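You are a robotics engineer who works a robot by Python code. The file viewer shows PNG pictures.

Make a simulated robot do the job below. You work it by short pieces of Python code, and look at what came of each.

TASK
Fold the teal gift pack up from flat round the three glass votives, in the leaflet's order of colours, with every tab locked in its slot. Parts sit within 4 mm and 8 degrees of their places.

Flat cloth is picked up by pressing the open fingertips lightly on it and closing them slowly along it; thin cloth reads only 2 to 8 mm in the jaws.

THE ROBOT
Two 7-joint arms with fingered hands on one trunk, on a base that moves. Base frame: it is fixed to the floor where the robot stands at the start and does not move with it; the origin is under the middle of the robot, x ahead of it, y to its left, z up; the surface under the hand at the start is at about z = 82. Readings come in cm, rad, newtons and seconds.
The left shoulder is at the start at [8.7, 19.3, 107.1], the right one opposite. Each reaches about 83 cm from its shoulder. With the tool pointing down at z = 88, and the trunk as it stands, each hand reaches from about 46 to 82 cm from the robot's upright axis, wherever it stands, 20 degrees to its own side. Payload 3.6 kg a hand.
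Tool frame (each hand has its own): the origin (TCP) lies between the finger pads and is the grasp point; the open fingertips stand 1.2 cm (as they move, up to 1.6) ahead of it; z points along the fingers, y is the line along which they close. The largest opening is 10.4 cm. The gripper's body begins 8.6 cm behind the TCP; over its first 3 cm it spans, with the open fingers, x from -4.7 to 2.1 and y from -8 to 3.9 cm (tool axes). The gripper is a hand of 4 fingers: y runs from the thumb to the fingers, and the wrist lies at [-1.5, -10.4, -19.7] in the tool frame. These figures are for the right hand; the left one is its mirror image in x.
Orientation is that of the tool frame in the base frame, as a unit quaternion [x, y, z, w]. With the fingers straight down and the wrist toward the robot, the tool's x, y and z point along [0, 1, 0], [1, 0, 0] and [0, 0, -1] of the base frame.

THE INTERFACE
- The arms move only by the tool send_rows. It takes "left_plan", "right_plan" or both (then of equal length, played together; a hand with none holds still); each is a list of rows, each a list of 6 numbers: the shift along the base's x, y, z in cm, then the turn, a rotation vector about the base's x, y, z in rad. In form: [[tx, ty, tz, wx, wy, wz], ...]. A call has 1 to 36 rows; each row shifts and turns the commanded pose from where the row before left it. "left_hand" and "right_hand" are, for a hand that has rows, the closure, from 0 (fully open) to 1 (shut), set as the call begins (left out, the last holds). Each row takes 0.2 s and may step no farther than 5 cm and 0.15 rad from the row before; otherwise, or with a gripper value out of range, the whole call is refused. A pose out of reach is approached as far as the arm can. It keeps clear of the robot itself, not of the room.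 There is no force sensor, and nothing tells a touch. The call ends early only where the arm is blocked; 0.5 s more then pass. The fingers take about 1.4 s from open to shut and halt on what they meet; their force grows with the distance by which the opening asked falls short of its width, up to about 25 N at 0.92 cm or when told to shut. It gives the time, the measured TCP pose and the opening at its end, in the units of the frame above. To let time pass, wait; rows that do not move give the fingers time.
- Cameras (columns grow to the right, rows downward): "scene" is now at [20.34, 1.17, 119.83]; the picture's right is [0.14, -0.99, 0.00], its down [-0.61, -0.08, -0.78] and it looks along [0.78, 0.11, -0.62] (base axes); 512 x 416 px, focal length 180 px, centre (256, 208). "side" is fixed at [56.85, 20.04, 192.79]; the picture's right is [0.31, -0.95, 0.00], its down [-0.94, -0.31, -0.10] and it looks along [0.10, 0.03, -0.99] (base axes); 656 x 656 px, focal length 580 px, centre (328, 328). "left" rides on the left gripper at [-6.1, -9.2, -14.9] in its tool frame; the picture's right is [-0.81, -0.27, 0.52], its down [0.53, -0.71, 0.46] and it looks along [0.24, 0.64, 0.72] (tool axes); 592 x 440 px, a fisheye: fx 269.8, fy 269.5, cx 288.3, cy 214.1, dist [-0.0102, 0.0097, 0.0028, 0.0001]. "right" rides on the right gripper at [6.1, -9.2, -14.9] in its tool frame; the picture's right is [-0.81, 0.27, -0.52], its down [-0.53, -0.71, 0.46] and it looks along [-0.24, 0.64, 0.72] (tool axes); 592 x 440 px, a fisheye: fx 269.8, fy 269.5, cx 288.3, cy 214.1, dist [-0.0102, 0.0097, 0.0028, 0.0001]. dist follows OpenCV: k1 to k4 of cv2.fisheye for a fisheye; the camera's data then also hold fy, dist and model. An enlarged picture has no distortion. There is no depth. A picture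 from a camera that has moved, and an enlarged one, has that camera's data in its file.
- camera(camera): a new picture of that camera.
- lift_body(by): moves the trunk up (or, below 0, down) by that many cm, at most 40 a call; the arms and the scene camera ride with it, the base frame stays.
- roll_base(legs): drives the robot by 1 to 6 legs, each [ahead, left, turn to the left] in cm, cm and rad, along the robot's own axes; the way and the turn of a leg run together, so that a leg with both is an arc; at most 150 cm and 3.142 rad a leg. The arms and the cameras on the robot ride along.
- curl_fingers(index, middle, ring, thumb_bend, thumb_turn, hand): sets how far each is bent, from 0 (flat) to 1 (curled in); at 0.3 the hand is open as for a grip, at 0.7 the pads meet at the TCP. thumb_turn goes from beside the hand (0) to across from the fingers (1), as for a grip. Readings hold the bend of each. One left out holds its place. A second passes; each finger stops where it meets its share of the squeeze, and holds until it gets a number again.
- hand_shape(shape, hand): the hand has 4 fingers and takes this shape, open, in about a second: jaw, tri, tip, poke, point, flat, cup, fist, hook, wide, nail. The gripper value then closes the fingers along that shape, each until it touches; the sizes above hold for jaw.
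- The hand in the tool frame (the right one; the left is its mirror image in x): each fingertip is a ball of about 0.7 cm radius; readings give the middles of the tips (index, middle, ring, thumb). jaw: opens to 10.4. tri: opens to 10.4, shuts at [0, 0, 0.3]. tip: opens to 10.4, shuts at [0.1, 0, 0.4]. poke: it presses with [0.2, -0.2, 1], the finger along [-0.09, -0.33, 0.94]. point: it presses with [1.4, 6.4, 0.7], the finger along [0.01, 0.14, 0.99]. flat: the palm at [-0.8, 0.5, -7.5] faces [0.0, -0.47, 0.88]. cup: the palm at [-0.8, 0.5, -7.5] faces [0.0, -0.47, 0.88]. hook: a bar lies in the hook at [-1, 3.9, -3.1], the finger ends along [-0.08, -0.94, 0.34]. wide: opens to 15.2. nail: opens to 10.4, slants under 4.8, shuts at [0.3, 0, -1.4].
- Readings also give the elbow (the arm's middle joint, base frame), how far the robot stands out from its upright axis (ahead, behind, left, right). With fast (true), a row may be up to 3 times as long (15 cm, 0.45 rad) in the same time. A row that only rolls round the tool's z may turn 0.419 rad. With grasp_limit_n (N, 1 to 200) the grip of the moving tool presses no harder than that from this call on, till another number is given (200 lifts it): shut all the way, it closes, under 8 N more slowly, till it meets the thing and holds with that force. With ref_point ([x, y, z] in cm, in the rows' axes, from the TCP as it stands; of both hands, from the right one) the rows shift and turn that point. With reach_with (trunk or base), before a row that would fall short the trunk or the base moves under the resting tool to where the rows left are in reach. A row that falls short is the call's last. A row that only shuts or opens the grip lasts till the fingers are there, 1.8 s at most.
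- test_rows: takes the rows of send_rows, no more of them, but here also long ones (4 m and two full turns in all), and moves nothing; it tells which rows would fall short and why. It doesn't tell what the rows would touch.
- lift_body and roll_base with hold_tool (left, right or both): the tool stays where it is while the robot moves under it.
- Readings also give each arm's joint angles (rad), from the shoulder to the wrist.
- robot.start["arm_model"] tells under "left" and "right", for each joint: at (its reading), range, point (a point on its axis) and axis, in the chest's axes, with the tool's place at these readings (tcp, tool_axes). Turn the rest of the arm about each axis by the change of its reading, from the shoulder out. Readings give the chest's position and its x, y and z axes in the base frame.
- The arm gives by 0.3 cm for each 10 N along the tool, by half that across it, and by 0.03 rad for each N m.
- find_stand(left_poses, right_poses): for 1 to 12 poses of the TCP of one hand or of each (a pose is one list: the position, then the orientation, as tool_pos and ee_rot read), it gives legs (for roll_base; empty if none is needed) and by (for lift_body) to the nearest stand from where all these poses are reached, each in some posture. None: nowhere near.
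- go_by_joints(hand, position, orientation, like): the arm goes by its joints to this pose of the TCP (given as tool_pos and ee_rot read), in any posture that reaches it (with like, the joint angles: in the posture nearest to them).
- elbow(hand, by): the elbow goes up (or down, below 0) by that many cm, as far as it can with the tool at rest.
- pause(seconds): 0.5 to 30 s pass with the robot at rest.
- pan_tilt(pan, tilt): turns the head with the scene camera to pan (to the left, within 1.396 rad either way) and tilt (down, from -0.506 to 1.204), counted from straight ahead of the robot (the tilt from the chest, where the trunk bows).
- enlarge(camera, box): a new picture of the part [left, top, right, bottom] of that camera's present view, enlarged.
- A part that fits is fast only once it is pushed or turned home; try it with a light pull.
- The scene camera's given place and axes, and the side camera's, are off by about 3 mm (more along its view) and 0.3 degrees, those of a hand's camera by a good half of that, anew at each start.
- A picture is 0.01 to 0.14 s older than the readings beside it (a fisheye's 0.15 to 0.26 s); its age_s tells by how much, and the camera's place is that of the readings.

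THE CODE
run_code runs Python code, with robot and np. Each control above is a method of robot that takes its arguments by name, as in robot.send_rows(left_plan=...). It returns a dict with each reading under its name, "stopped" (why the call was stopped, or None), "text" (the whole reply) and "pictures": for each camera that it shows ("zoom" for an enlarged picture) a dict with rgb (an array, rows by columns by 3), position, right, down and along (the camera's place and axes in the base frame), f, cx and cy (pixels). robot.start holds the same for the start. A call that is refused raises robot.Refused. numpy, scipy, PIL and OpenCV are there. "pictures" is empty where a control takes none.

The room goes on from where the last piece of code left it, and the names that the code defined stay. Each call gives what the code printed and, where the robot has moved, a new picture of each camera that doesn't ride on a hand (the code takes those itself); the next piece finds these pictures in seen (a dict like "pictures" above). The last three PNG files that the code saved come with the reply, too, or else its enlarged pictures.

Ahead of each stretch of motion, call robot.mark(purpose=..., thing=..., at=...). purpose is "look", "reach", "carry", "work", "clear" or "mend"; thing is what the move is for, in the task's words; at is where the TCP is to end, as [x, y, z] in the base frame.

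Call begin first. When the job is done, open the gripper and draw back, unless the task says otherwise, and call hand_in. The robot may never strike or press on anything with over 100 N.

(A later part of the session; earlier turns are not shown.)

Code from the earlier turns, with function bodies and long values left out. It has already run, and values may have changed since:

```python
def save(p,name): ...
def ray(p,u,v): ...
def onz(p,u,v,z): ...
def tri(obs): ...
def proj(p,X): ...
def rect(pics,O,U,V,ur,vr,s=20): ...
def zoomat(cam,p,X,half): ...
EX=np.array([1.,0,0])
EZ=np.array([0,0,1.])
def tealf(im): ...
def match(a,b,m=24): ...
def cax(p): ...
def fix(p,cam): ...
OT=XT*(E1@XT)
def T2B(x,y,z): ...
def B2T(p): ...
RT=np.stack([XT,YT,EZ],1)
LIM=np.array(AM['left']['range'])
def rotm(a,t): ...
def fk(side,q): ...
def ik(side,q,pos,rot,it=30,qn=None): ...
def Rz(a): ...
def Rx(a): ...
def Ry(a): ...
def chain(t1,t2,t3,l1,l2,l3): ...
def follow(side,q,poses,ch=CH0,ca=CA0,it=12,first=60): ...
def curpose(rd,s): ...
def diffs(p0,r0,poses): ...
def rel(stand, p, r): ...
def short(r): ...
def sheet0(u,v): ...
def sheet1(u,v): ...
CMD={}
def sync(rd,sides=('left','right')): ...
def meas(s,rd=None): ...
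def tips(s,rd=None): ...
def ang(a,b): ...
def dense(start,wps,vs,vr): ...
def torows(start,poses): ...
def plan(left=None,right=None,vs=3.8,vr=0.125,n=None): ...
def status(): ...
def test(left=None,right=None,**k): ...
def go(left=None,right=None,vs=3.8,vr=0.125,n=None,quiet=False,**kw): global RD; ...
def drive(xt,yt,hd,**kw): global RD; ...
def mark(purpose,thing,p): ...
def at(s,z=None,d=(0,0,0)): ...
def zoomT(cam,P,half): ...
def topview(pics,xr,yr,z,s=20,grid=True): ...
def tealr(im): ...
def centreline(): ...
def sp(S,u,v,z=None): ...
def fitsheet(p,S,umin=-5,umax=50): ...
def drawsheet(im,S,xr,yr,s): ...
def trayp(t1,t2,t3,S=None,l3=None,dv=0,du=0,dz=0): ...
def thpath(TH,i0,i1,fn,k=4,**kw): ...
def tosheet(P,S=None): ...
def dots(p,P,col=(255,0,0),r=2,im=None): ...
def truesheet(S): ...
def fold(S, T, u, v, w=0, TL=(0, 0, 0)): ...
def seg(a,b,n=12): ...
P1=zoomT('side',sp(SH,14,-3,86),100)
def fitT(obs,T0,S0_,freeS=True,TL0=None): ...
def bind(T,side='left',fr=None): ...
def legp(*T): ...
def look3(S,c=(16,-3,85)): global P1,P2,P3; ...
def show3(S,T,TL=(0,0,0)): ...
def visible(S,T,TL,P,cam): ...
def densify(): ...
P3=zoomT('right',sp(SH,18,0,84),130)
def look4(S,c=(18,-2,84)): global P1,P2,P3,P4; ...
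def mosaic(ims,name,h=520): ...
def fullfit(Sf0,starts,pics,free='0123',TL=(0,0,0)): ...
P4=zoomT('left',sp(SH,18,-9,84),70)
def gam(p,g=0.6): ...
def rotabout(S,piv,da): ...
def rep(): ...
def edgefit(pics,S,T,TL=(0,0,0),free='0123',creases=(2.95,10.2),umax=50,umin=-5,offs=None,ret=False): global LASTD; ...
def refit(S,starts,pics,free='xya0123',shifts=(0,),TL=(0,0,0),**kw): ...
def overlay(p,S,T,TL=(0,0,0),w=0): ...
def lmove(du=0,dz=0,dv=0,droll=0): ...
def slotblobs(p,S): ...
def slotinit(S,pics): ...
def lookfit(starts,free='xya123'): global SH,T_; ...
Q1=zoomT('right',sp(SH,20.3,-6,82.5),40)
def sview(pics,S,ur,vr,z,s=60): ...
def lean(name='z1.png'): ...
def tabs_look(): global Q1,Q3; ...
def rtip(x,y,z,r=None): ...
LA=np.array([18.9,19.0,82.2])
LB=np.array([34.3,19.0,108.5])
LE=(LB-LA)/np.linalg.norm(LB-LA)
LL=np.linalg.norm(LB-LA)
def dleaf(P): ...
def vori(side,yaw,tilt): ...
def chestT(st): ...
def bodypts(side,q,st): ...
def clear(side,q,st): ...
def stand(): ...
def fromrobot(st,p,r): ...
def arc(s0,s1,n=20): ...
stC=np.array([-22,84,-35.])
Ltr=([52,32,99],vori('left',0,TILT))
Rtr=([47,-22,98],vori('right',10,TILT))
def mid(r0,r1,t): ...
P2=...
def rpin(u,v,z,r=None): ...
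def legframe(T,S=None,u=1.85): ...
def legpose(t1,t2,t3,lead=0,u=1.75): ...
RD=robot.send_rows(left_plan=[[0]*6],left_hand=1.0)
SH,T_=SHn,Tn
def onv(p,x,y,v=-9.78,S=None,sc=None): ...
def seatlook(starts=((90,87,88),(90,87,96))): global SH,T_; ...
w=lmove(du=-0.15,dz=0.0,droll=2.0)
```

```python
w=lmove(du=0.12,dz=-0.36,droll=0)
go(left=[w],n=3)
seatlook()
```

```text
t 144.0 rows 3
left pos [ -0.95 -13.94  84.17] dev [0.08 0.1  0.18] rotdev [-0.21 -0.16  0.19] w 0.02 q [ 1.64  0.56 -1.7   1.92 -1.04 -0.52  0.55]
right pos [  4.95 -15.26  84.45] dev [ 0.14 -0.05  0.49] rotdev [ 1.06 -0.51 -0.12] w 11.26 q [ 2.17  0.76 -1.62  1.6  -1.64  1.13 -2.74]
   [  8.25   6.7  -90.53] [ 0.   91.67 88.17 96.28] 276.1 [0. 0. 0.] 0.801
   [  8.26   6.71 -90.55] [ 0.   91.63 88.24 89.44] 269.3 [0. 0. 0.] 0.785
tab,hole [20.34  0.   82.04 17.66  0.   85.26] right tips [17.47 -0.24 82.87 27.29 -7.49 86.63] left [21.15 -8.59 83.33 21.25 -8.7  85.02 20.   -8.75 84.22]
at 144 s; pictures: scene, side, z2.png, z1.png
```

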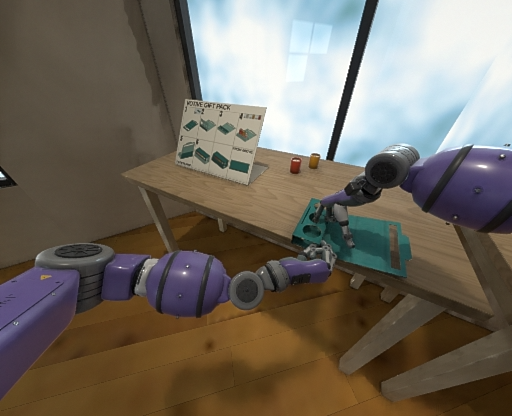

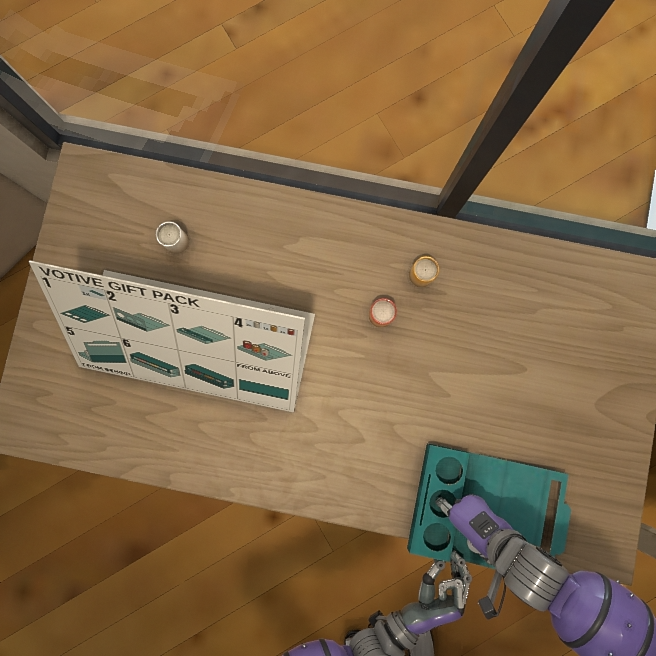

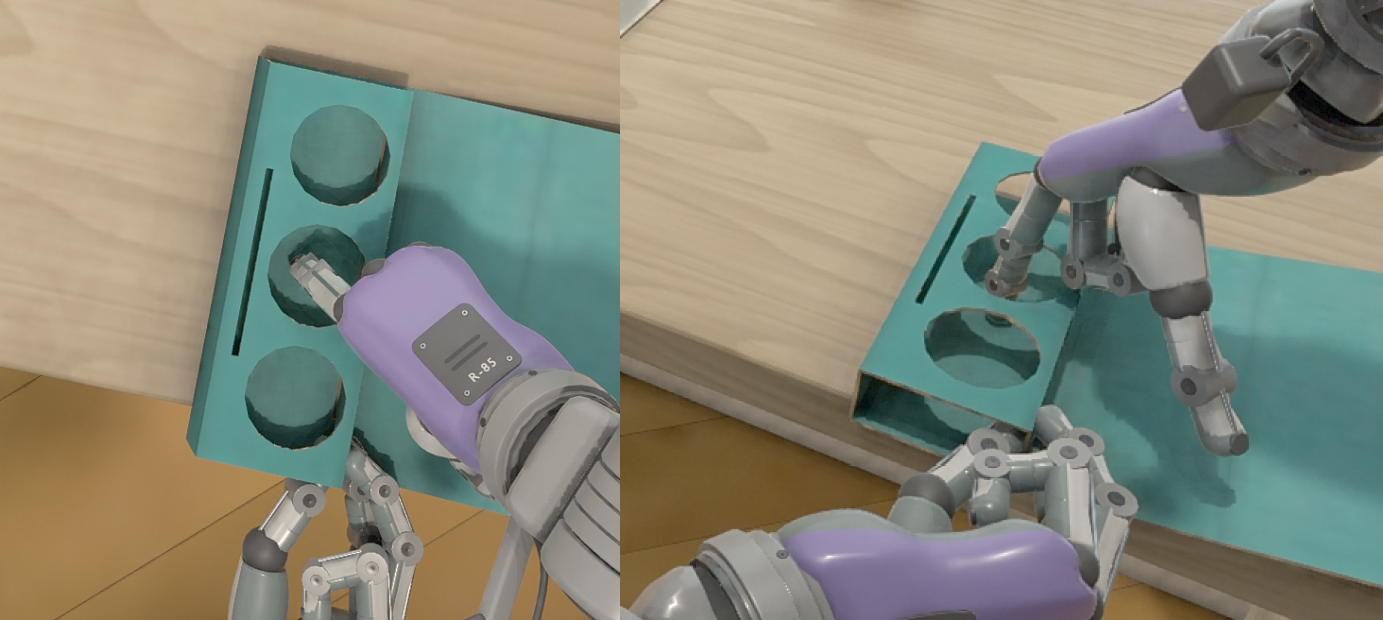

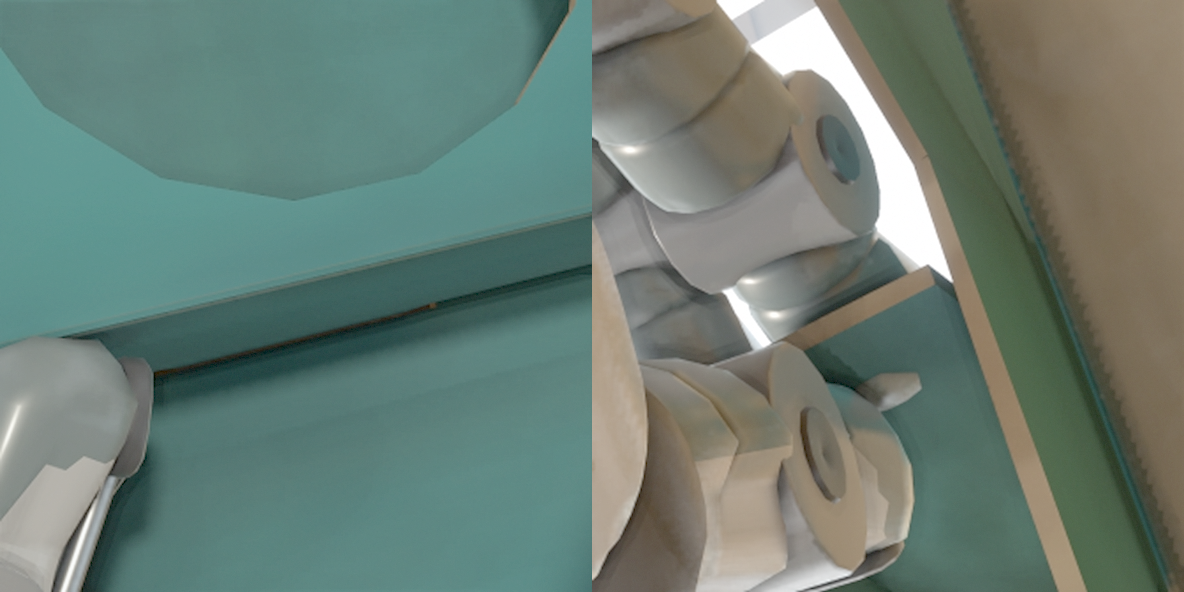

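```python
w=lmove(du=0.0,dz=-0.45,droll=0)
mark('mend','leg tabs of the teal gift pack: press them home in their slots',w[0])
go(left=[w],n=3)
seatlook()
```

```text
t 145.1 rows 3
left pos [ -0.86 -14.1   83.98] dev [ 0.17 -0.05  0.44] rotdev [-0.31 -0.48  0.12] w 0.02 q [ 1.62  0.55 -1.7   1.92 -1.06 -0.52  0.55]
right pos [  4.94 -15.26  84.45] dev [ 0.13 -0.05  0.49] rotdev [ 1.06 -0.51 -0.12] w 11.27 q [ 2.17  0.76 -1.62  1.6  -1.64  1.13 -2.74]
   [  8.23   6.71 -90.49] [ 0.   91.89 87.45 96.52] 275.9 [0. 0. 0.] 0.804
   [  8.24   6.72 -90.5 ] [ 0.   92.02 87.31 90.5 ] 269.8 [0. 0. 0.] 0.787
tab,hole [20.37  0.   82.1  17.67 -0.   85.3 ] right tips [17.55 -0.03 82.83 27.29 -7.5  86.63] left [21.32 -8.52 83.52 21.17 -8.62 84.77 20.16 -8.76 84.12]
at 145 s; pictures: scene, side, z2.png, z1.png
```

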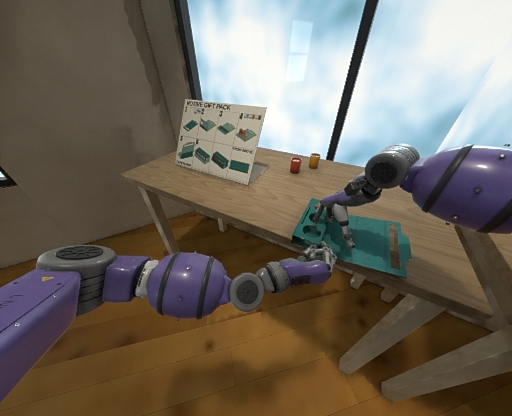

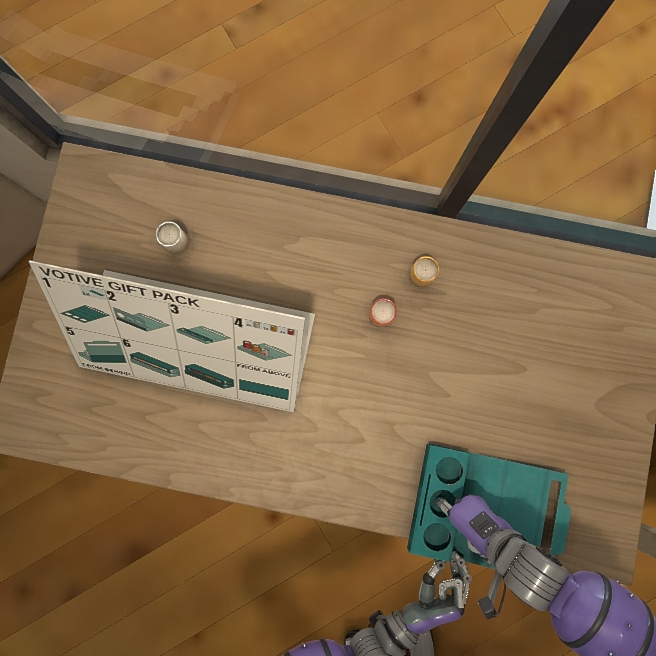

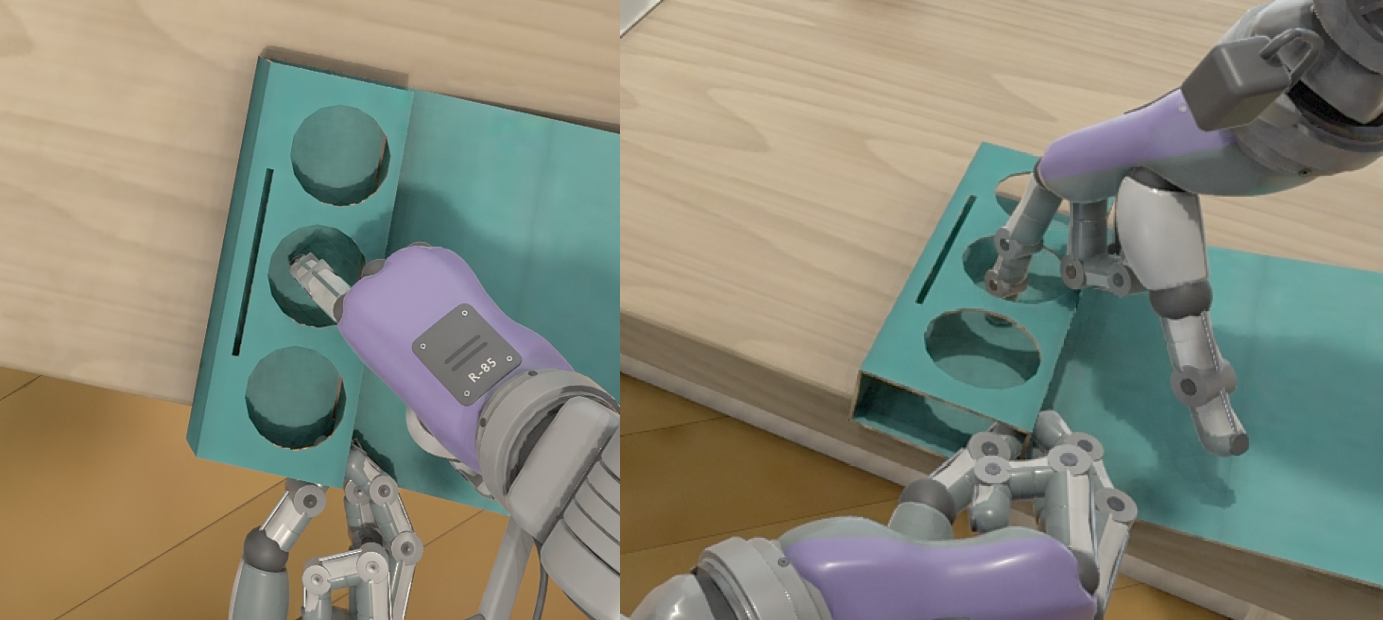

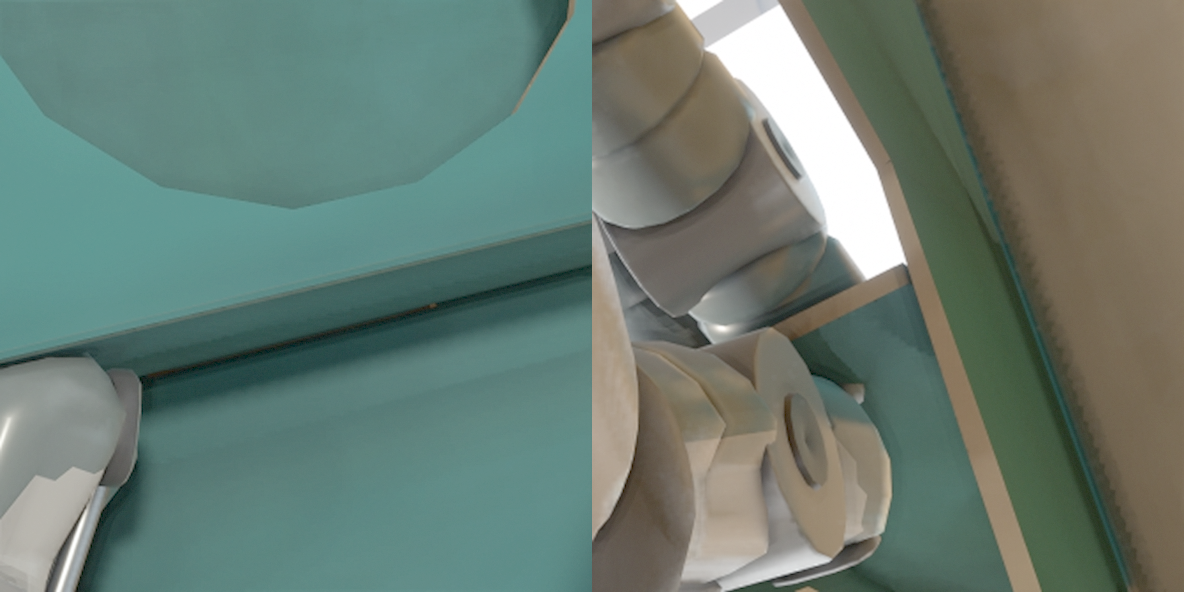

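```python
w=lmove(du=0.0,dz=0.4,droll=0)
mark('clear','leg of the teal gift pack: let go',w[0])
go(left=[w],n=3,left_hand=0.87)
seatlook()
```

```text
t 146.1 rows 3
left pos [ -0.97 -14.14  83.92] dev [ 0.07 -0.1  -0.02] rotdev [-0.29 -0.07  0.11] w 1.35 q [ 1.63  0.55 -1.7   1.92 -1.04 -0.52  0.54]
right pos [  4.94 -15.26  84.45] dev [ 0.13 -0.05  0.49] rotdev [ 1.06 -0.51 -0.12] w 11.27 q [ 2.17  0.76 -1.62  1.6  -1.64  1.13 -2.74]
   [  8.25   6.71 -90.53] [ 0.   91.78 87.56 96.57] 275.9 [0. 0. 0.] 0.794
   [  8.26   6.71 -90.53] [ 0.   91.76 87.54 90.51] 269.8 [0. 0. 0.] 0.788
tab,hole [20.36 -0.   82.1  17.67  0.   85.3 ] right tips [17.53 -0.22 82.81 27.29 -7.5  86.63] left [22.13 -8.62 83.36 22.23 -8.8  84.8  19.41 -8.76 84.13]
at 146 s; pictures: scene, side, z2.png, z1.png
```

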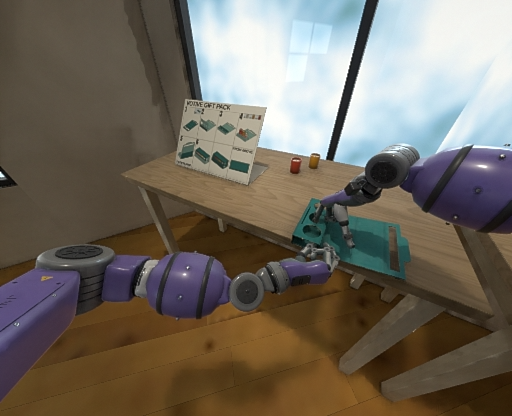

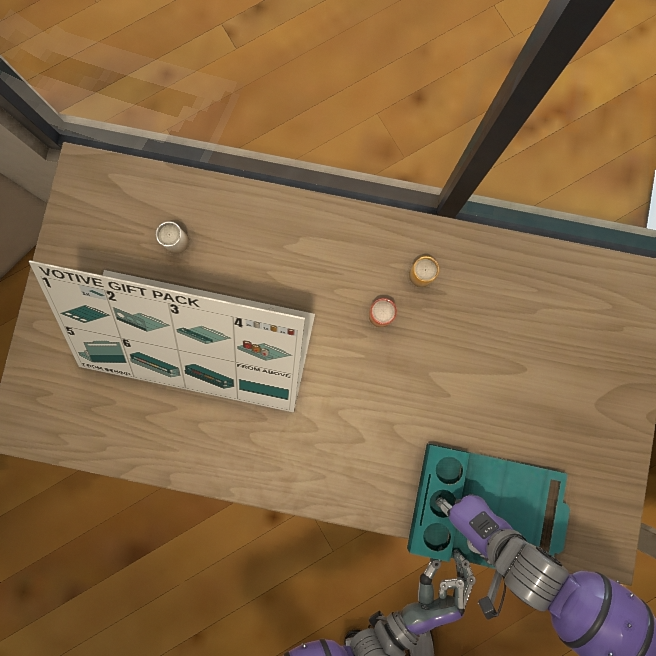

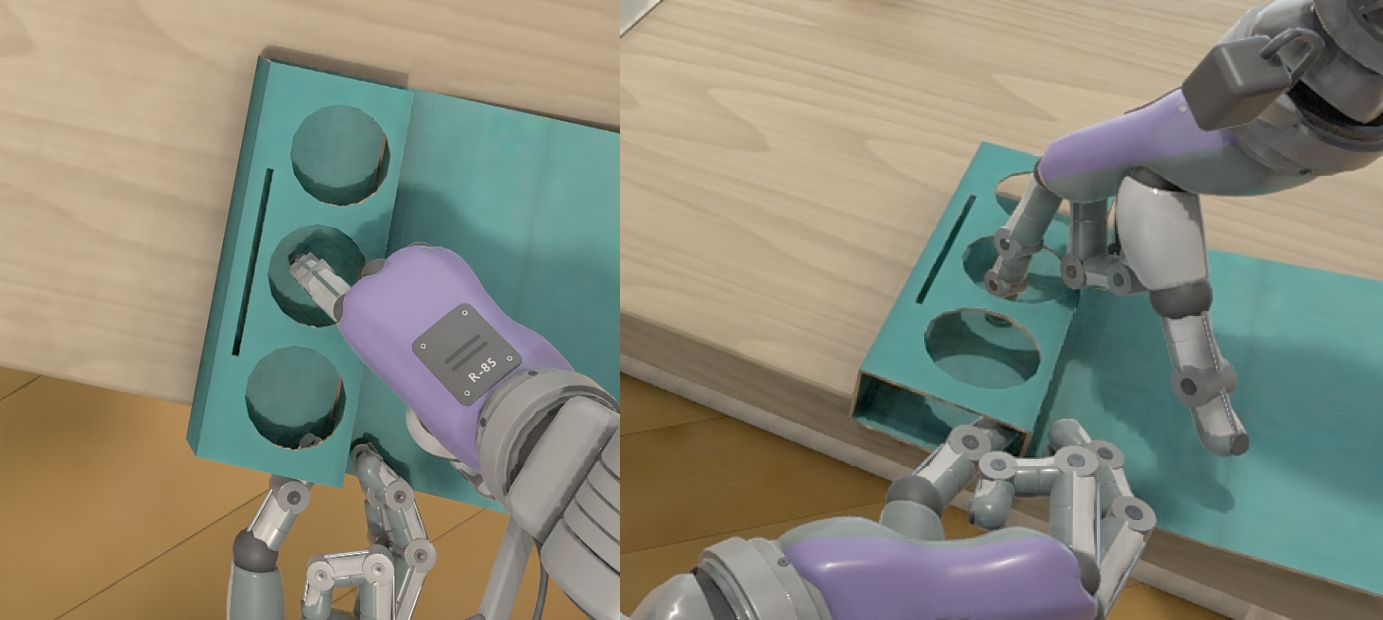

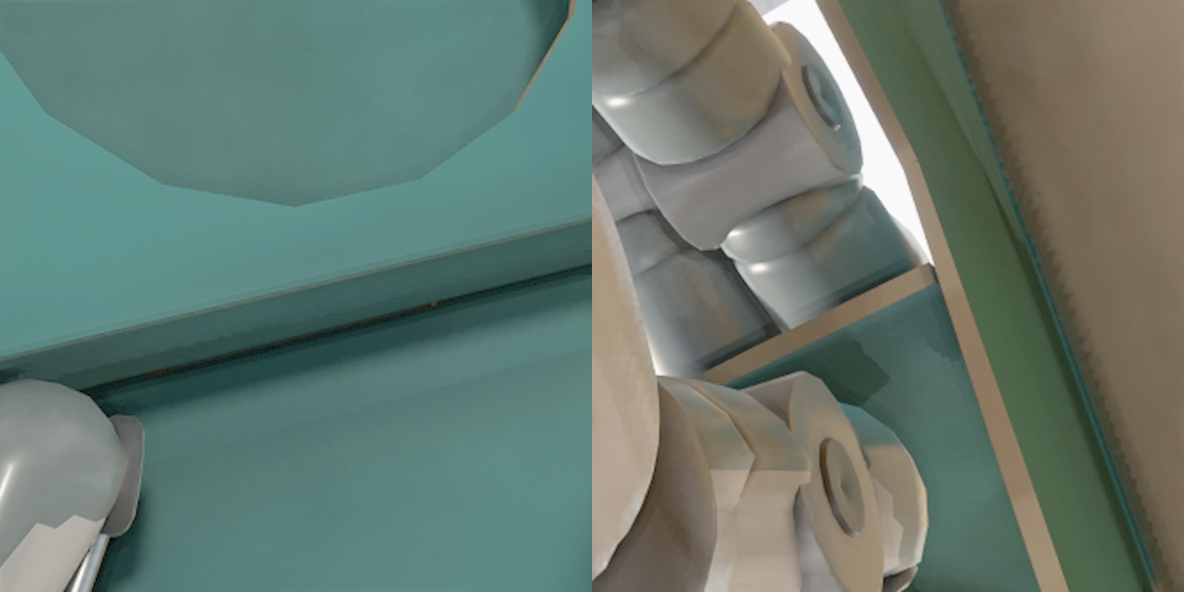

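```python
vh=sp(SH,0,1,0)-sp(SH,0,0,0);uh=sp(SH,1,0,0)-sp(SH,0,0,0)
pL,rL=CMD['left'];pR,rR=CMD['right']
WL=[(pL-vh*2.2+EZ*0.15,rL,1.0),(pL-vh*4.5+EZ*0.8,rL,1.5)]
mark('clear','tray of the teal gift pack',WL[-1][0])
go(left=WL,quiet=True)
WR=[(pR+EZ*0.7+uh*0.05,rR,0.5),(pR+EZ*1.8+uh*0.55-vh*0.1,rR,0.6),(pR+EZ*4.5+uh*0.8-vh*0.2,rR,1.3),(pR+EZ*7.5+uh*0.9-vh*0.2,rR,2.0)]
mark('clear','floor of the teal gift pack',WR[-1][0])
go(right=WR)
look4(SH)
SHn,Tn,TLn=refit(SH,[[10.7,91.8,87.6,91],[6,91.8,87.6,91]],[P1,P2,P3,P4],free='xya012',umax=21.4)
SH,T_=SHn,Tn;rep()
mosaic([overlay(P1,SH,T_),overlay(P2,SH,T_)],'z1.png',620)
mosaic([gam(P3),gam(P4)],'z2.png',620)
```

```text
t 149.7 rows 9
left pos [ -5.43 -13.93  84.71] dev [ 0.1   0.08 -0.03] rotdev [-0.29 -0.07  0.28] w 1.27 q [ 1.62  0.63 -1.76  2.09 -1.   -0.61  0.44]
right pos [  4.4  -16.34  91.6 ] dev [-0.2  -0.23  0.14] rotdev [ 0.25  0.22 -0.22] w 11.54 q [ 2.29  0.78 -1.57  1.6  -1.53  1.28 -2.76]
   [  8.23   6.8  -90.43] [ 7.55 92.83 86.63 91.  ] 278.0 [0. 0. 0.] 0.884
   [  8.23   6.78 -90.41] [ 7.75 91.81 86.89 91.  ] 277.4 [0. 0. 0.] 0.867
tab,hole [20.73  0.   82.16 18.18 -0.   85.75] right tips [18.58 -0.57 89.78 28.42 -8.04 93.92] left [ 22.26 -13.03  83.86  22.24 -13.07  85.68  19.25 -13.2   84.68]
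at 150 s; pictures: scene, side, z1.png, z2.png
```

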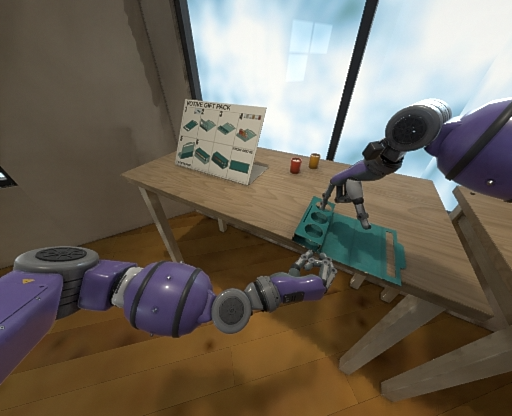

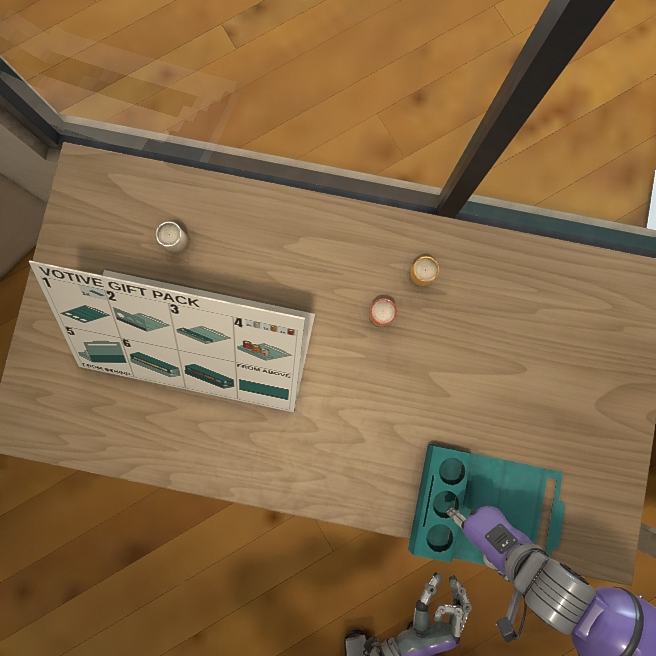

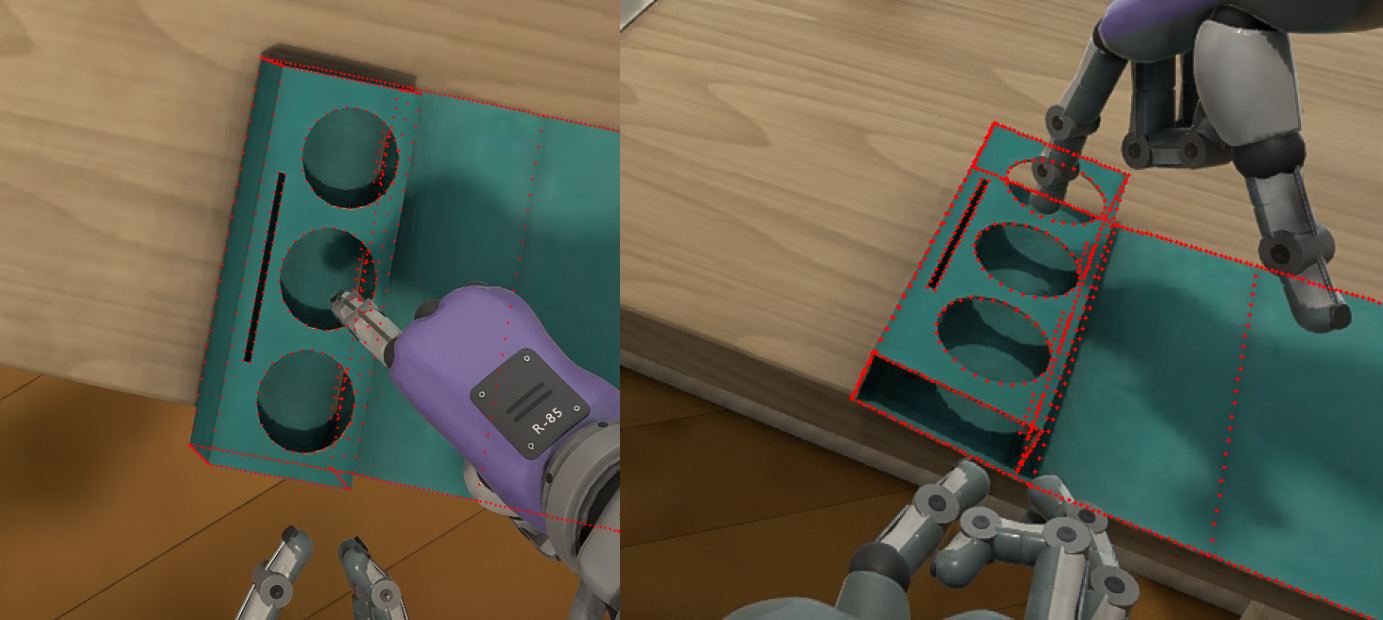

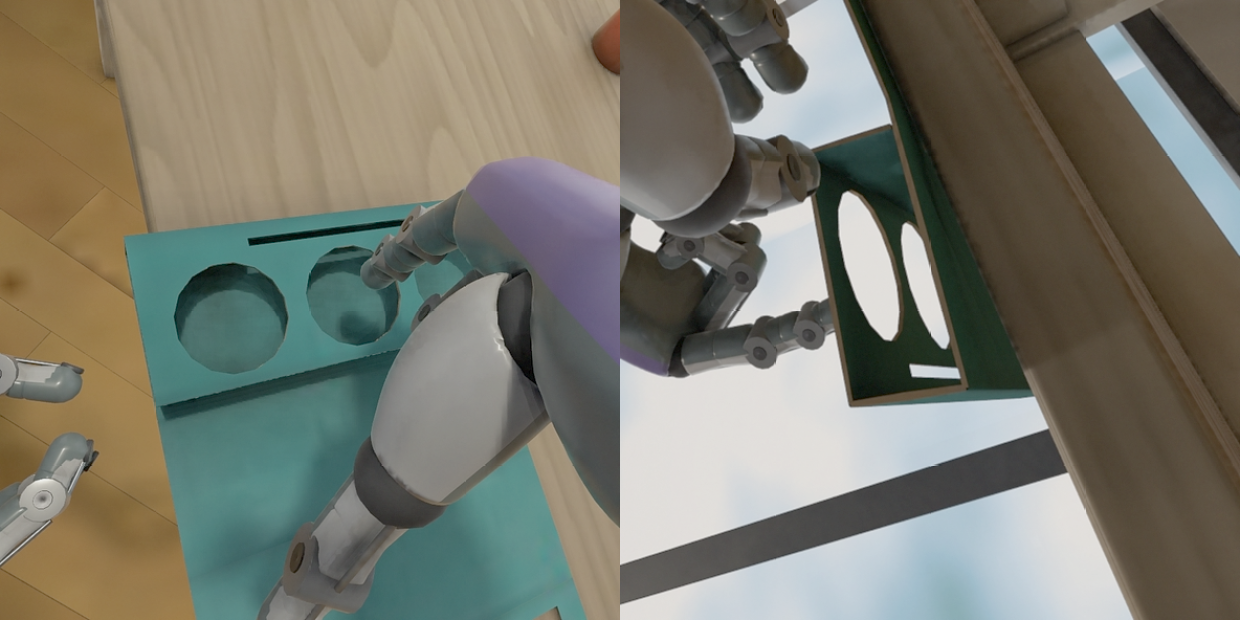

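```python
A=zoomT('scene',[44,3,85],22);B=zoomT('side',[44.5,3,88],38);C=zoomT('side',[46.5,48.1,88],22)
try:
    D=zoomT('right',[40.12,6.32,85],30);ims=[A['rgb'],B['rgb'],C['rgb'],D['rgb']]
except Exception as e: print(e);ims=[A['rgb'],B['rgb'],C['rgb']]
mosaic(ims,'z1.png',500)
def ring(c,z,r,n=40): t=np.linspace(0,2*np.pi,n,endpoint=False);return np.stack([c[0]+r*np.cos(t),c[1]+r*np.sin(t),0*t+z],1)
VP=dict(red=(40.12,6.32),amber=(49.35,0.1),white=(46.53,48.11))
Pts=np.vstack([ring(c,z,2.35) for c in VP.values() for z in (82,88.1)])
mosaic([dots(p,Pts,r=1,col=(0,255,0)) for p in (A,B,C)],'z2.png',600)
print(stC,Ltr,Rtr,LA,LB,LE,LL)
```

```text
[-22.  84. -35.] ([52, 32, 99], array([[ 0.  ,  1.  ,  0.  ],
       [ 0.77,  0.  , -0.64],
       [-0.64,  0.  , -0.77]])) ([47, -22, 98], array([[-0.13,  0.98, -0.11],
       [ 0.75,  0.17,  0.63],
       [ 0.64,  0.  , -0.77]])) [18.9 19.  82.2] [ 34.3  19.  108.5] [0.51 0.   0.86] 30.477040538739974
at 150 s; pictures: z2.png
```

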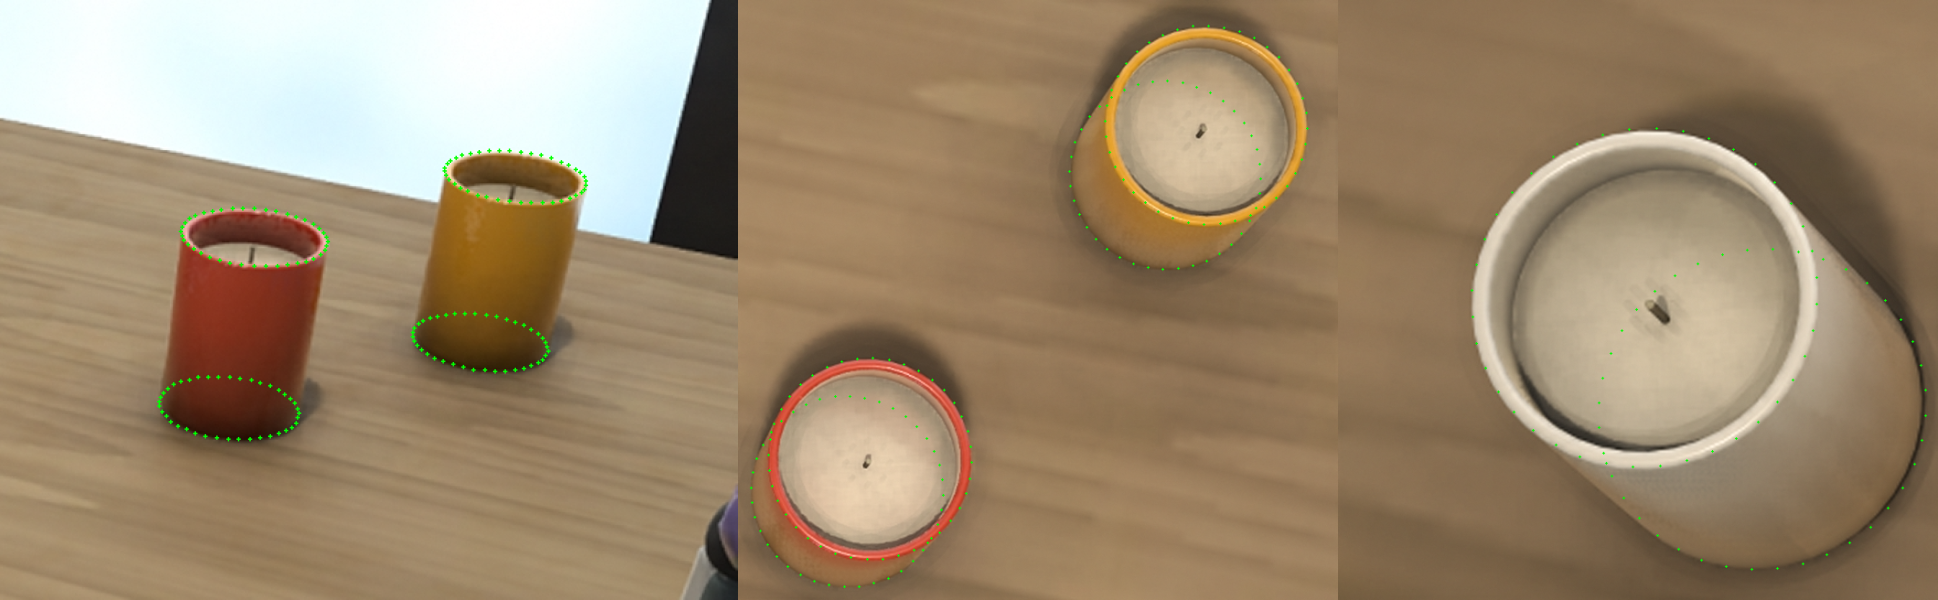

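```python
def simpath(side,st,q,start,wps,n=24,verbose=True):
    T,f=dense(start,wps,3.8,0.125);ch,ca=chestT(st);out=[]
    poses=[f(x) for x in np.linspace(0,1,n)]
    res=follow(side,q,poses,ch,ca)
    cl=[clear(side,o[0],st) for o in res]
    marg=[np.min(np.minimum(o[0]-LIM[:,0],LIM[:,1]-o[0])) for o in res]
    if verbose: print('rows',round(T),'err',round(max(o[1] for o in res),2),round(max(o[2] for o in res),3),'clear',np.round([c[0] for c in cl][::2],1),'end',round(cl[-1][0],1),cl[-1][1],'marg',round(min(marg),2),'q',res[-1][0].round(2),'elbow',res[-1][3].round(0))
    return res
qL0=np.array([1.744,1.51,-0.929,1.773,2.016,-0.972,0.414]);qR0=np.array([2.168,1.508,-1.398,2.059,-1.143,0.867,-2.625])
WH=np.array([46.53,48.11,87.1])
for st in [(-22,84,-35),(-20,84,-35),(-18,86,-40),(-20,80,-30)]:
  for yaw in (-35,-45,-55):
    rg=vori('left',yaw,40);s0=fromrobot(st,*Ltr)
    W=[(np.array([46,72,97.]),mid(s0[1],rg,0.5)),(np.array([47.5,55,94.]),rg),(WH-rg[:,2]*4.0,rg),(WH,rg)]
    print(st,yaw,s0[0].round(0),end=' ');simpath('left',st,qL0,s0,W)
```

```text
(-22, 84, -35) -35 [39. 80. 99.] rows 10 err 0.0 0.0 clear [17.3 16.6 16.2 15.6 14.7 13.8 11.4  8.7  6.7  5.6  5.7  6. ] end 5.9 10 marg 0.67 q [ 1.81  0.32 -0.74  0.74  1.3  -0.95  0.32] elbow [25. 85. 98.]
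(-22, 84, -35) -45 [39. 80. 99.] rows 10 err 0.86 0.025 clear [17.3 16.6 16.2 15.6 14.6 13.8 12.5 10.   8.3  7.5  7.   5.4] end 4.8 4 marg 0.07 q [ 2.03  0.13 -0.6   0.11  1.44 -1.06 -0.25] elbow [ 23.  79. 105.]
(-22, 84, -35) -55 [39. 80. 99.] rows 10 err 65.15 2.802 clear [17.3 16.6 16.2 15.6 14.6 13.8 13.5 11.4  9.7  4.7  2.9  2. ] end 22.7 4 marg 0.0 q [ 2.76 -0.28 -0.07  0.03  1.96 -2.01 -3.  ] elbow [ 10.  74. 126.]
(-20, 84, -35) -35 [41. 80. 99.] rows 10 err 0.0 0.0 clear [18.1 17.  16.3 15.4 14.4 13.6 10.8  8.4  6.5  5.6  5.8  6. ] end 5.9 10 marg 0.75 q [ 1.76  0.39 -0.8   0.92  1.28 -0.94  0.46] elbow [27. 87. 97.]
(-20, 84, -35) -45 [41. 80. 99.] rows 10 err 0.0 0.0 clear [18.1 17.  16.2 15.4 14.4 13.7 12.   9.7  8.2  7.5  7.8  7.7] end 7.4 10 marg 0.45 q [ 1.84  0.27 -0.67  0.6   1.39 -1.06  0.06] elbow [26. 83. 99.]
(-20, 84, -35) -55 [41. 80. 99.] rows 10 err 17.93 0.543 clear [18.1 17.  16.2 15.4 14.3 13.6 13.  11.1  9.9  8.9  2.6  0.6] end 2.2 4 marg 0.0 q [ 2.1   0.07 -0.59  0.12  1.5  -1.16 -0.48] elbow [ 24.  77. 107.]
(-18, 86, -40) -35 [42. 77. 99.] rows 9 err 0.0 0.0 clear [15.9 15.7 15.5 14.7 14.  12.2  9.7  7.6  6.1  5.5  5.8  5.9] end 5.9 10 marg 0.75 q [ 1.71  0.52 -0.82  1.1   1.23 -0.92  0.63] elbow [30. 89. 96.]
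(-18, 86, -40) -45 [42. 77. 99.] rows 9 err 0.0 0.0 clear [15.9 15.7 15.5 14.7 13.9 13.2 11.   9.1  7.9  7.5  7.9  7.7] end 7.4 10 marg 0.75 q [ 1.75  0.43 -0.71  0.88  1.38 -1.03  0.25] elbow [29. 86. 97.]
(-18, 86, -40) -55 [42. 77. 99.] rows 9 err 0.3 0.003 clear [15.9 15.7 15.5 14.7 13.9 13.5 12.2 10.6  9.7  9.5  7.5  7. ] end 8.1 4 marg 0.16 q [ 1.87  0.29 -0.58  0.49  1.42 -1.18 -0.14] elbow [ 29.  82. 100.]
(-20, 80, -30) -35 [41. 82. 99.] rows 10 err 0.0 0.0 clear [19.3 17.9 16.7 15.7 14.6 13.8 11.   8.5  6.6  5.6  5.7  6. ] end 5.9 10 marg 0.75 q [ 1.76  0.36 -0.81  0.95  1.31 -0.96  0.43] elbow [26. 86. 97.]
(-20, 80, -30) -45 [41. 82. 99.] rows 10 err 0.0 0.0 clear [19.3 17.9 16.7 15.7 14.5 13.7 12.1  9.9  8.3  7.5  7.8  7.6] end 7.4 10 marg 0.49 q [ 1.83  0.25 -0.7   0.65  1.43 -1.09  0.04] elbow [26. 83. 99.]
(-20, 80, -30) -55 [41. 82. 99.] rows 10 err 19.55 0.619 clear [19.3 17.8 16.7 15.6 14.5 13.7 13.2 11.2 10.   8.4  6.5  1.5] end 1.5 4 marg 0.0 q [ 2.11  0.02 -0.55  0.09  1.45 -1.2  -0.52] elbow [ 24.  76. 108.]
at 150 s; pictures: none, as the robot has not moved
```

```python
def holeP(v,z=87.3,u=17.67): return sp(SH,u,v,z)
AMB=np.array([49.35,0.1,87.1]);RED=np.array([40.12,6.32,87.1])
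for st in [(-36,-15,10),(-36,-15,20),(-34,-15,20),(-34,-10,15),(-32,-18,25),(-36,-8,20)]:
    print(st)
    s0=fromrobot(st,*Ltr);rg=vori('left',-40,40)
    print(' L',s0[0].round(0),end=' ');simpath('left',st,qL0,s0,[(holeP(-6,94),rg),(holeP(-6),rg)],n=10)
    s0=fromrobot(st,*Rtr);r1=vori('right',-25,40);r2_=vori('right',42,40)
    print(' R',s0[0].round(0),end=' ');simpath('right',st,qR0,s0,[(AMB+EZ*7-EX*3,r1),(AMB,r1),(AMB+EZ*7,r1),(holeP(0,94),r2_),(holeP(0),r2_),(holeP(0,95),r2_),(RED+EZ*7,r1),(RED,r1),(RED+EZ*7,r1),(holeP(6,94),r2_),(holeP(6),r2_)],n=60)
```

```text
(-36, -15, 10)
 L [10. 26. 99.] rows 12 err 0.0 0.0 clear [12.5 16.4 22.2 25.6 22.5] end 20.6 5 marg 0.23 q [ 1.53  0.76 -1.    2.13  1.59 -1.03  0.5 ] elbow [-14.  28.  94.]
 R [ 14. -29.  98.] rows 55 err 63.17 1.919 clear [45.  35.9 28.6 23.3 20.5 19.4 16.6  6.5 18.   2.9 17.9 28.1 30.4 32.7 33.9 38.4 31.5 29.9 26.4 23.  36.6 28.6 23.6 18.8 29.1 33.3 24.9 22.5 24.2 25.1] end 27.2 11 marg 0.0 q [ 2.95 -0.4  -1.55  0.03 -1.79  1.57 -3.  ] elbow [ -7. -14. 126.]
(-36, -15, 20)
 L [ 2. 33. 99.] rows 13 err 0.0 0.0 clear [19.1 19.4 22.5 26.6 23.1] end 20.6 6 marg 0.25 q [ 1.62  0.52 -1.1   1.98  1.6  -1.08  0.44] elbow [-16.  27.  93.]
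 R [ 16. -20.  98.] rows 53 err 0.0 0.0 clear [36.1 28.6 23.2 20.3 19.7 17.3 16.8 16.9 17.8 20.9 20.1 21.3 24.9 28.4 29.4 28.3 29.8 26.8 20.8 15.3 13.2 11.8 10.3 10.8 13.6 14.3 17.8 23.  26.9 27.2] end 26.7 11 marg 0.21 q [ 1.5   1.18 -0.96  2.   -1.4   0.81 -2.69] elbow [ -0. -52. 100.]
(-34, -15, 20)
 L [ 4. 33. 99.] rows 13 err 0.0 0.0 clear [17.4 18.5 22.2 26.6 22.8] end 20.6 6 marg 0.19 q [ 1.6   0.56 -1.11  2.06  1.58 -1.06  0.48] elbow [-15.  28.  93.]
 R [ 18. -20.  98.] rows 52 err 0.0 0.0 clear [35.6 28.3 23.  20.2 19.9 16.8 17.1 16.8 18.3 21.2 20.  21.7 25.5 28.8 29.1 28.5 29.7 26.2 20.2 14.9 13.2 11.6 10.3 10.9 13.6 14.3 17.9 23.1 27.  27.2] end 26.7 11 marg 0.14 q [ 1.53  1.23 -1.01  2.08 -1.43  0.76 -2.64] elbow [  1. -53. 101.]
(-34, -10, 15)
 L [ 8. 34. 99.] rows 14 err 0.0 0.0 clear [13.9 16.3 21.1 25.1 21.7] end 19.5 5 marg 0.15 q [ 1.62  0.55 -1.16  2.12  1.45 -1.    0.67] elbow [-11.  31.  94.]
 R [ 17. -19.  98.] rows 53 err 0.0 0.0 clear [35.3 28.  22.8 20.1 19.8 16.8 17.  16.8 18.2 21.2 20.  21.7 25.4 28.7 29.2 28.5 29.7 26.3 20.3 15.  13.2 11.6 10.3 10.9 13.6 14.3 17.9 23.1 27.  27.2] end 26.7 11 marg 0.19 q [ 1.38  1.18 -0.82  2.03 -1.35  0.89 -2.79] elbow [ -3. -51.  99.]
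(-32, -18, 25)
 L [ 2. 33. 99.] rows 13 err 0.0 0.0 clear [19.4 19.6 22.7 26.7 23.3] end 20.6 6 marg 0.18 q [ 1.6   0.55 -1.1   2.06  1.64 -1.1   0.4 ] elbow [-16.  26.  93.]
 R [ 20. -18.  98.] rows 52 err 0.0 0.0 clear [33.8 26.8 22.1 20.  19.2 16.4 17.3 16.8 19.  20.7 20.2 22.5 26.4 29.2 28.7 28.9 29.4 25.3 19.3 14.5 13.2 11.2 10.2 11.  13.5 14.5 18.1 23.2 27.  27.2] end 26.7 11 marg 0.03 q [ 1.59  1.34 -1.13  2.21 -1.54  0.65 -2.46] elbow [  5. -55. 103.]
(-36, -8, 20)
 L [ 2. 40. 99.] rows 15 err 0.0 0.0 clear [19.1 19.  21.5 26.2 22.3] end 19.9 5 marg 0.19 q [ 1.68  0.35 -1.22  1.95  1.47 -1.01  0.61] elbow [-12.  30.  94.]
 R [ 16. -13.  98.] rows 52 err 0.0 0.0 clear [29.4 23.5 20.  18.9 19.3 16.4 17.3 16.8 18.7 20.8 20.1 22.2 26.  29.  28.9 28.7 29.5 25.7 19.7 14.6 13.2 11.4 10.2 11.  13.5 14.4 18.  23.2 27.  27.2] end 26.7 11 marg 0.05 q [ 1.21  1.35 -0.67  1.99 -1.19  0.85 -2.95] elbow [ -5. -49. 101.]
at 150 s; pictures: none, as the robot has not moved
```

```python
st=stand();LT=fromrobot(st,*Ltr);RTv=fromrobot(st,*Rtr)
r0l=CMD['left'][1]
WL=[(np.array([-7.5,-8,88.]),mid(r0l,LT[1],0.14)),(np.array([-9,10,95.]),mid(r0l,LT[1],0.58)),LT]
WR=[(CMD['right'][0]+np.array([-1.5,-2.5,3.5]),mid(CMD['right'][1],RTv[1],0.25)),RTv]
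ok=test(left=WL,right=WR)
stC=np.array([-21.5,84,-35.])
A_=arc(st,stC,12)
print([np.round(a,0) for a in A_])
print([round(min(clear('left',qL0,a)[0],clear('right',qR0,a)[0]),1) for a in A_])
if ok:
    mark('reach','white votive',WH)
    go(left=WL,right=WR,left_hand=0.27,vs=4.5,vr=0.14)
    look4(SH)
    mosaic([gam(P1),gam(P2)],'z1.png',620)
```

```text
test 22 rows: every row is in reach
[array([-54., -22.,  21.]), array([-56., -12.,  16.]), array([-56.,  -1.,  10.]), array([-56.,   9.,   5.]), array([-55.,  20.,   0.]), array([-52.,  30.,  -5.]), array([-49.,  40., -10.]), array([-45.,  50., -15.]), array([-41.,  59., -20.]), array([-35.,  68., -25.]), array([-29.,  76., -30.]), array([-21.,  84., -35.])]
[np.float64(35.9), np.float64(33.5), np.float64(30.7), np.float64(27.4), np.float64(23.6), np.float64(19.4), np.float64(14.9), np.float64(11.3), np.float64(9.7), np.float64(10.6), np.float64(13.6), np.float64(16.6)]
t 154.3 rows 20
left pos [-16.85  25.93  99.04] dev [0.02 0.06 0.04] rotdev [0.13 0.12 0.18] w 7.51 q [ 2.21  1.52 -1.42  1.77  2.04 -0.95  0.41]
right pos [ -2.74 -26.62  98.07] dev [-0.16 -0.17  0.07] rotdev [0.05 0.16 0.07] w 11.54 q [ 2.15  1.51 -1.38  2.06 -1.15  0.87 -2.62]
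at 154 s; pictures: scene, side, z1.png
```

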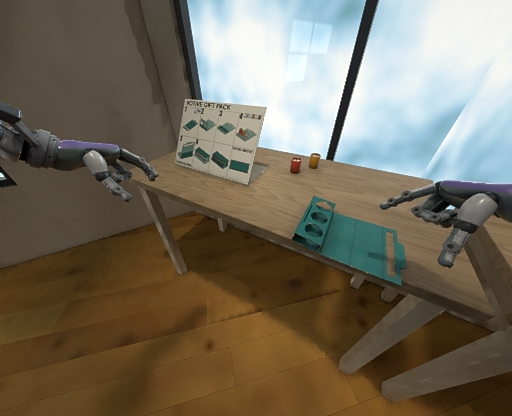

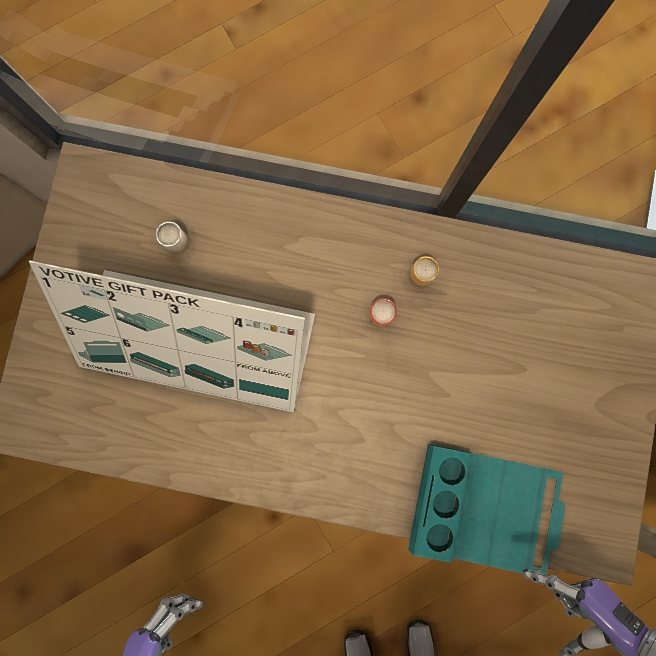

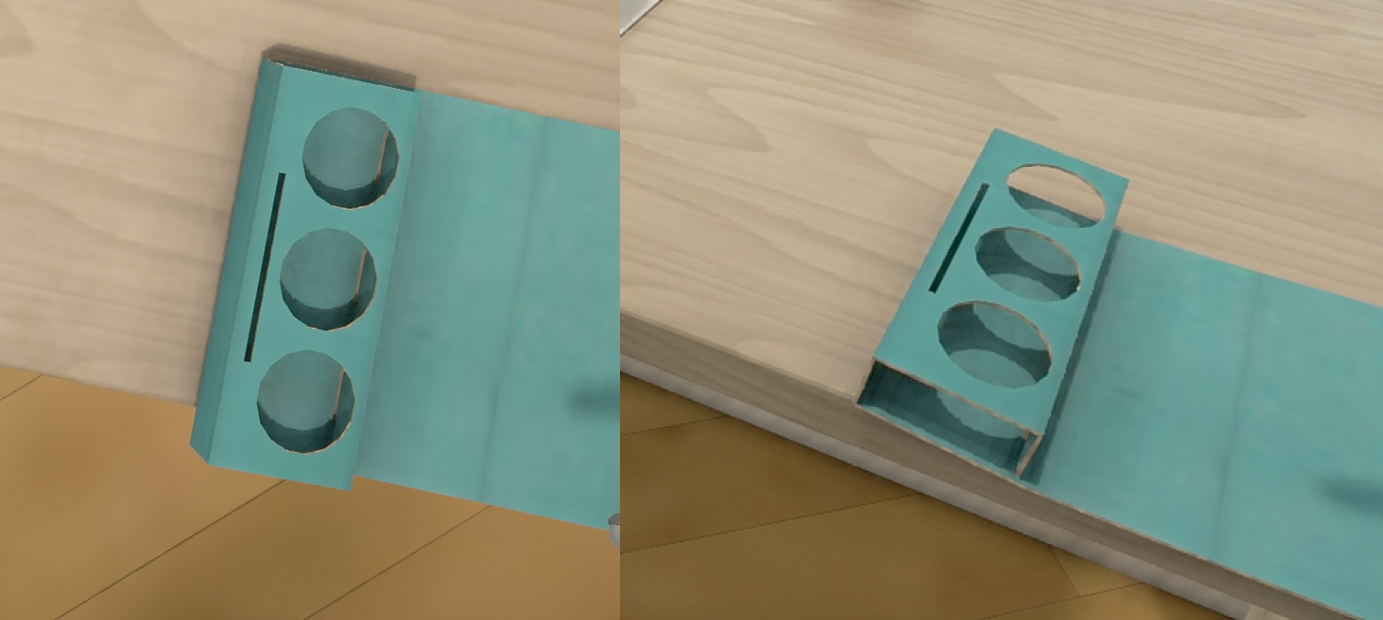

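```python
SHn,Tn,TLn=refit(SH,[[7.6,91.8,87.6,91]],[P1,P2],free='xya012')
SH,T_=SHn,Tn
qL=np.array(RD['left_joint angles']);qR=np.array(RD['right_joint angles'])
for a in A_[-4:]:
    P,rad=bodypts('left',qL,a);d=114-(0.632*P[:,0]+0.775*P[:,1])-rad
    print(a.round(0),d.min().round(1),P[d.argmin()].round(0))
print(RD['stands out'],B2T(RD['left_elbow']))
pc=robot.camera(camera='scene')['pictures']['scene'];pl_=robot.camera(camera='left')['pictures']['left'];pr_=robot.camera(camera='right')['pictures']['right']
def wallpts(z): 
    t=np.linspace(-150,60,43);return np.stack([114*0.632+t*0.775,114*0.775-t*0.632,0*t+z],1)
ims=[]
for p,c in((pc,'scene'),(pl_,'left'),(pr_,'right')):
    p=fix(p,c);Wp=wallpts(0);m=(OT+Wp@RT.T-p['position'])@p['along']>5
    ims.append(dots(p,Wp[m],col=(0,255,0)))
mosaic(ims,'z1.png',480)
```

```text
[  8.24   6.78 -90.52] [ 7.77 92.18 87.54 91.  ] 278.5 [0. 0. 0.] 0.937
[-41.  59. -20.] 31.0 [ 14.  88. 113.]
[-35.  68. -25.] 22.9 [ 15.  97. 112.]
[-29.  76. -30.] 14.2 [ 19. 104. 110.]
[-21.  84. -35.] 4.8 [ 18. 118. 108.]
[58.9, 28.4, 58.2, 56.7] [-59.61  29.7  107.73]
at 154 s; pictures: z1.png
```

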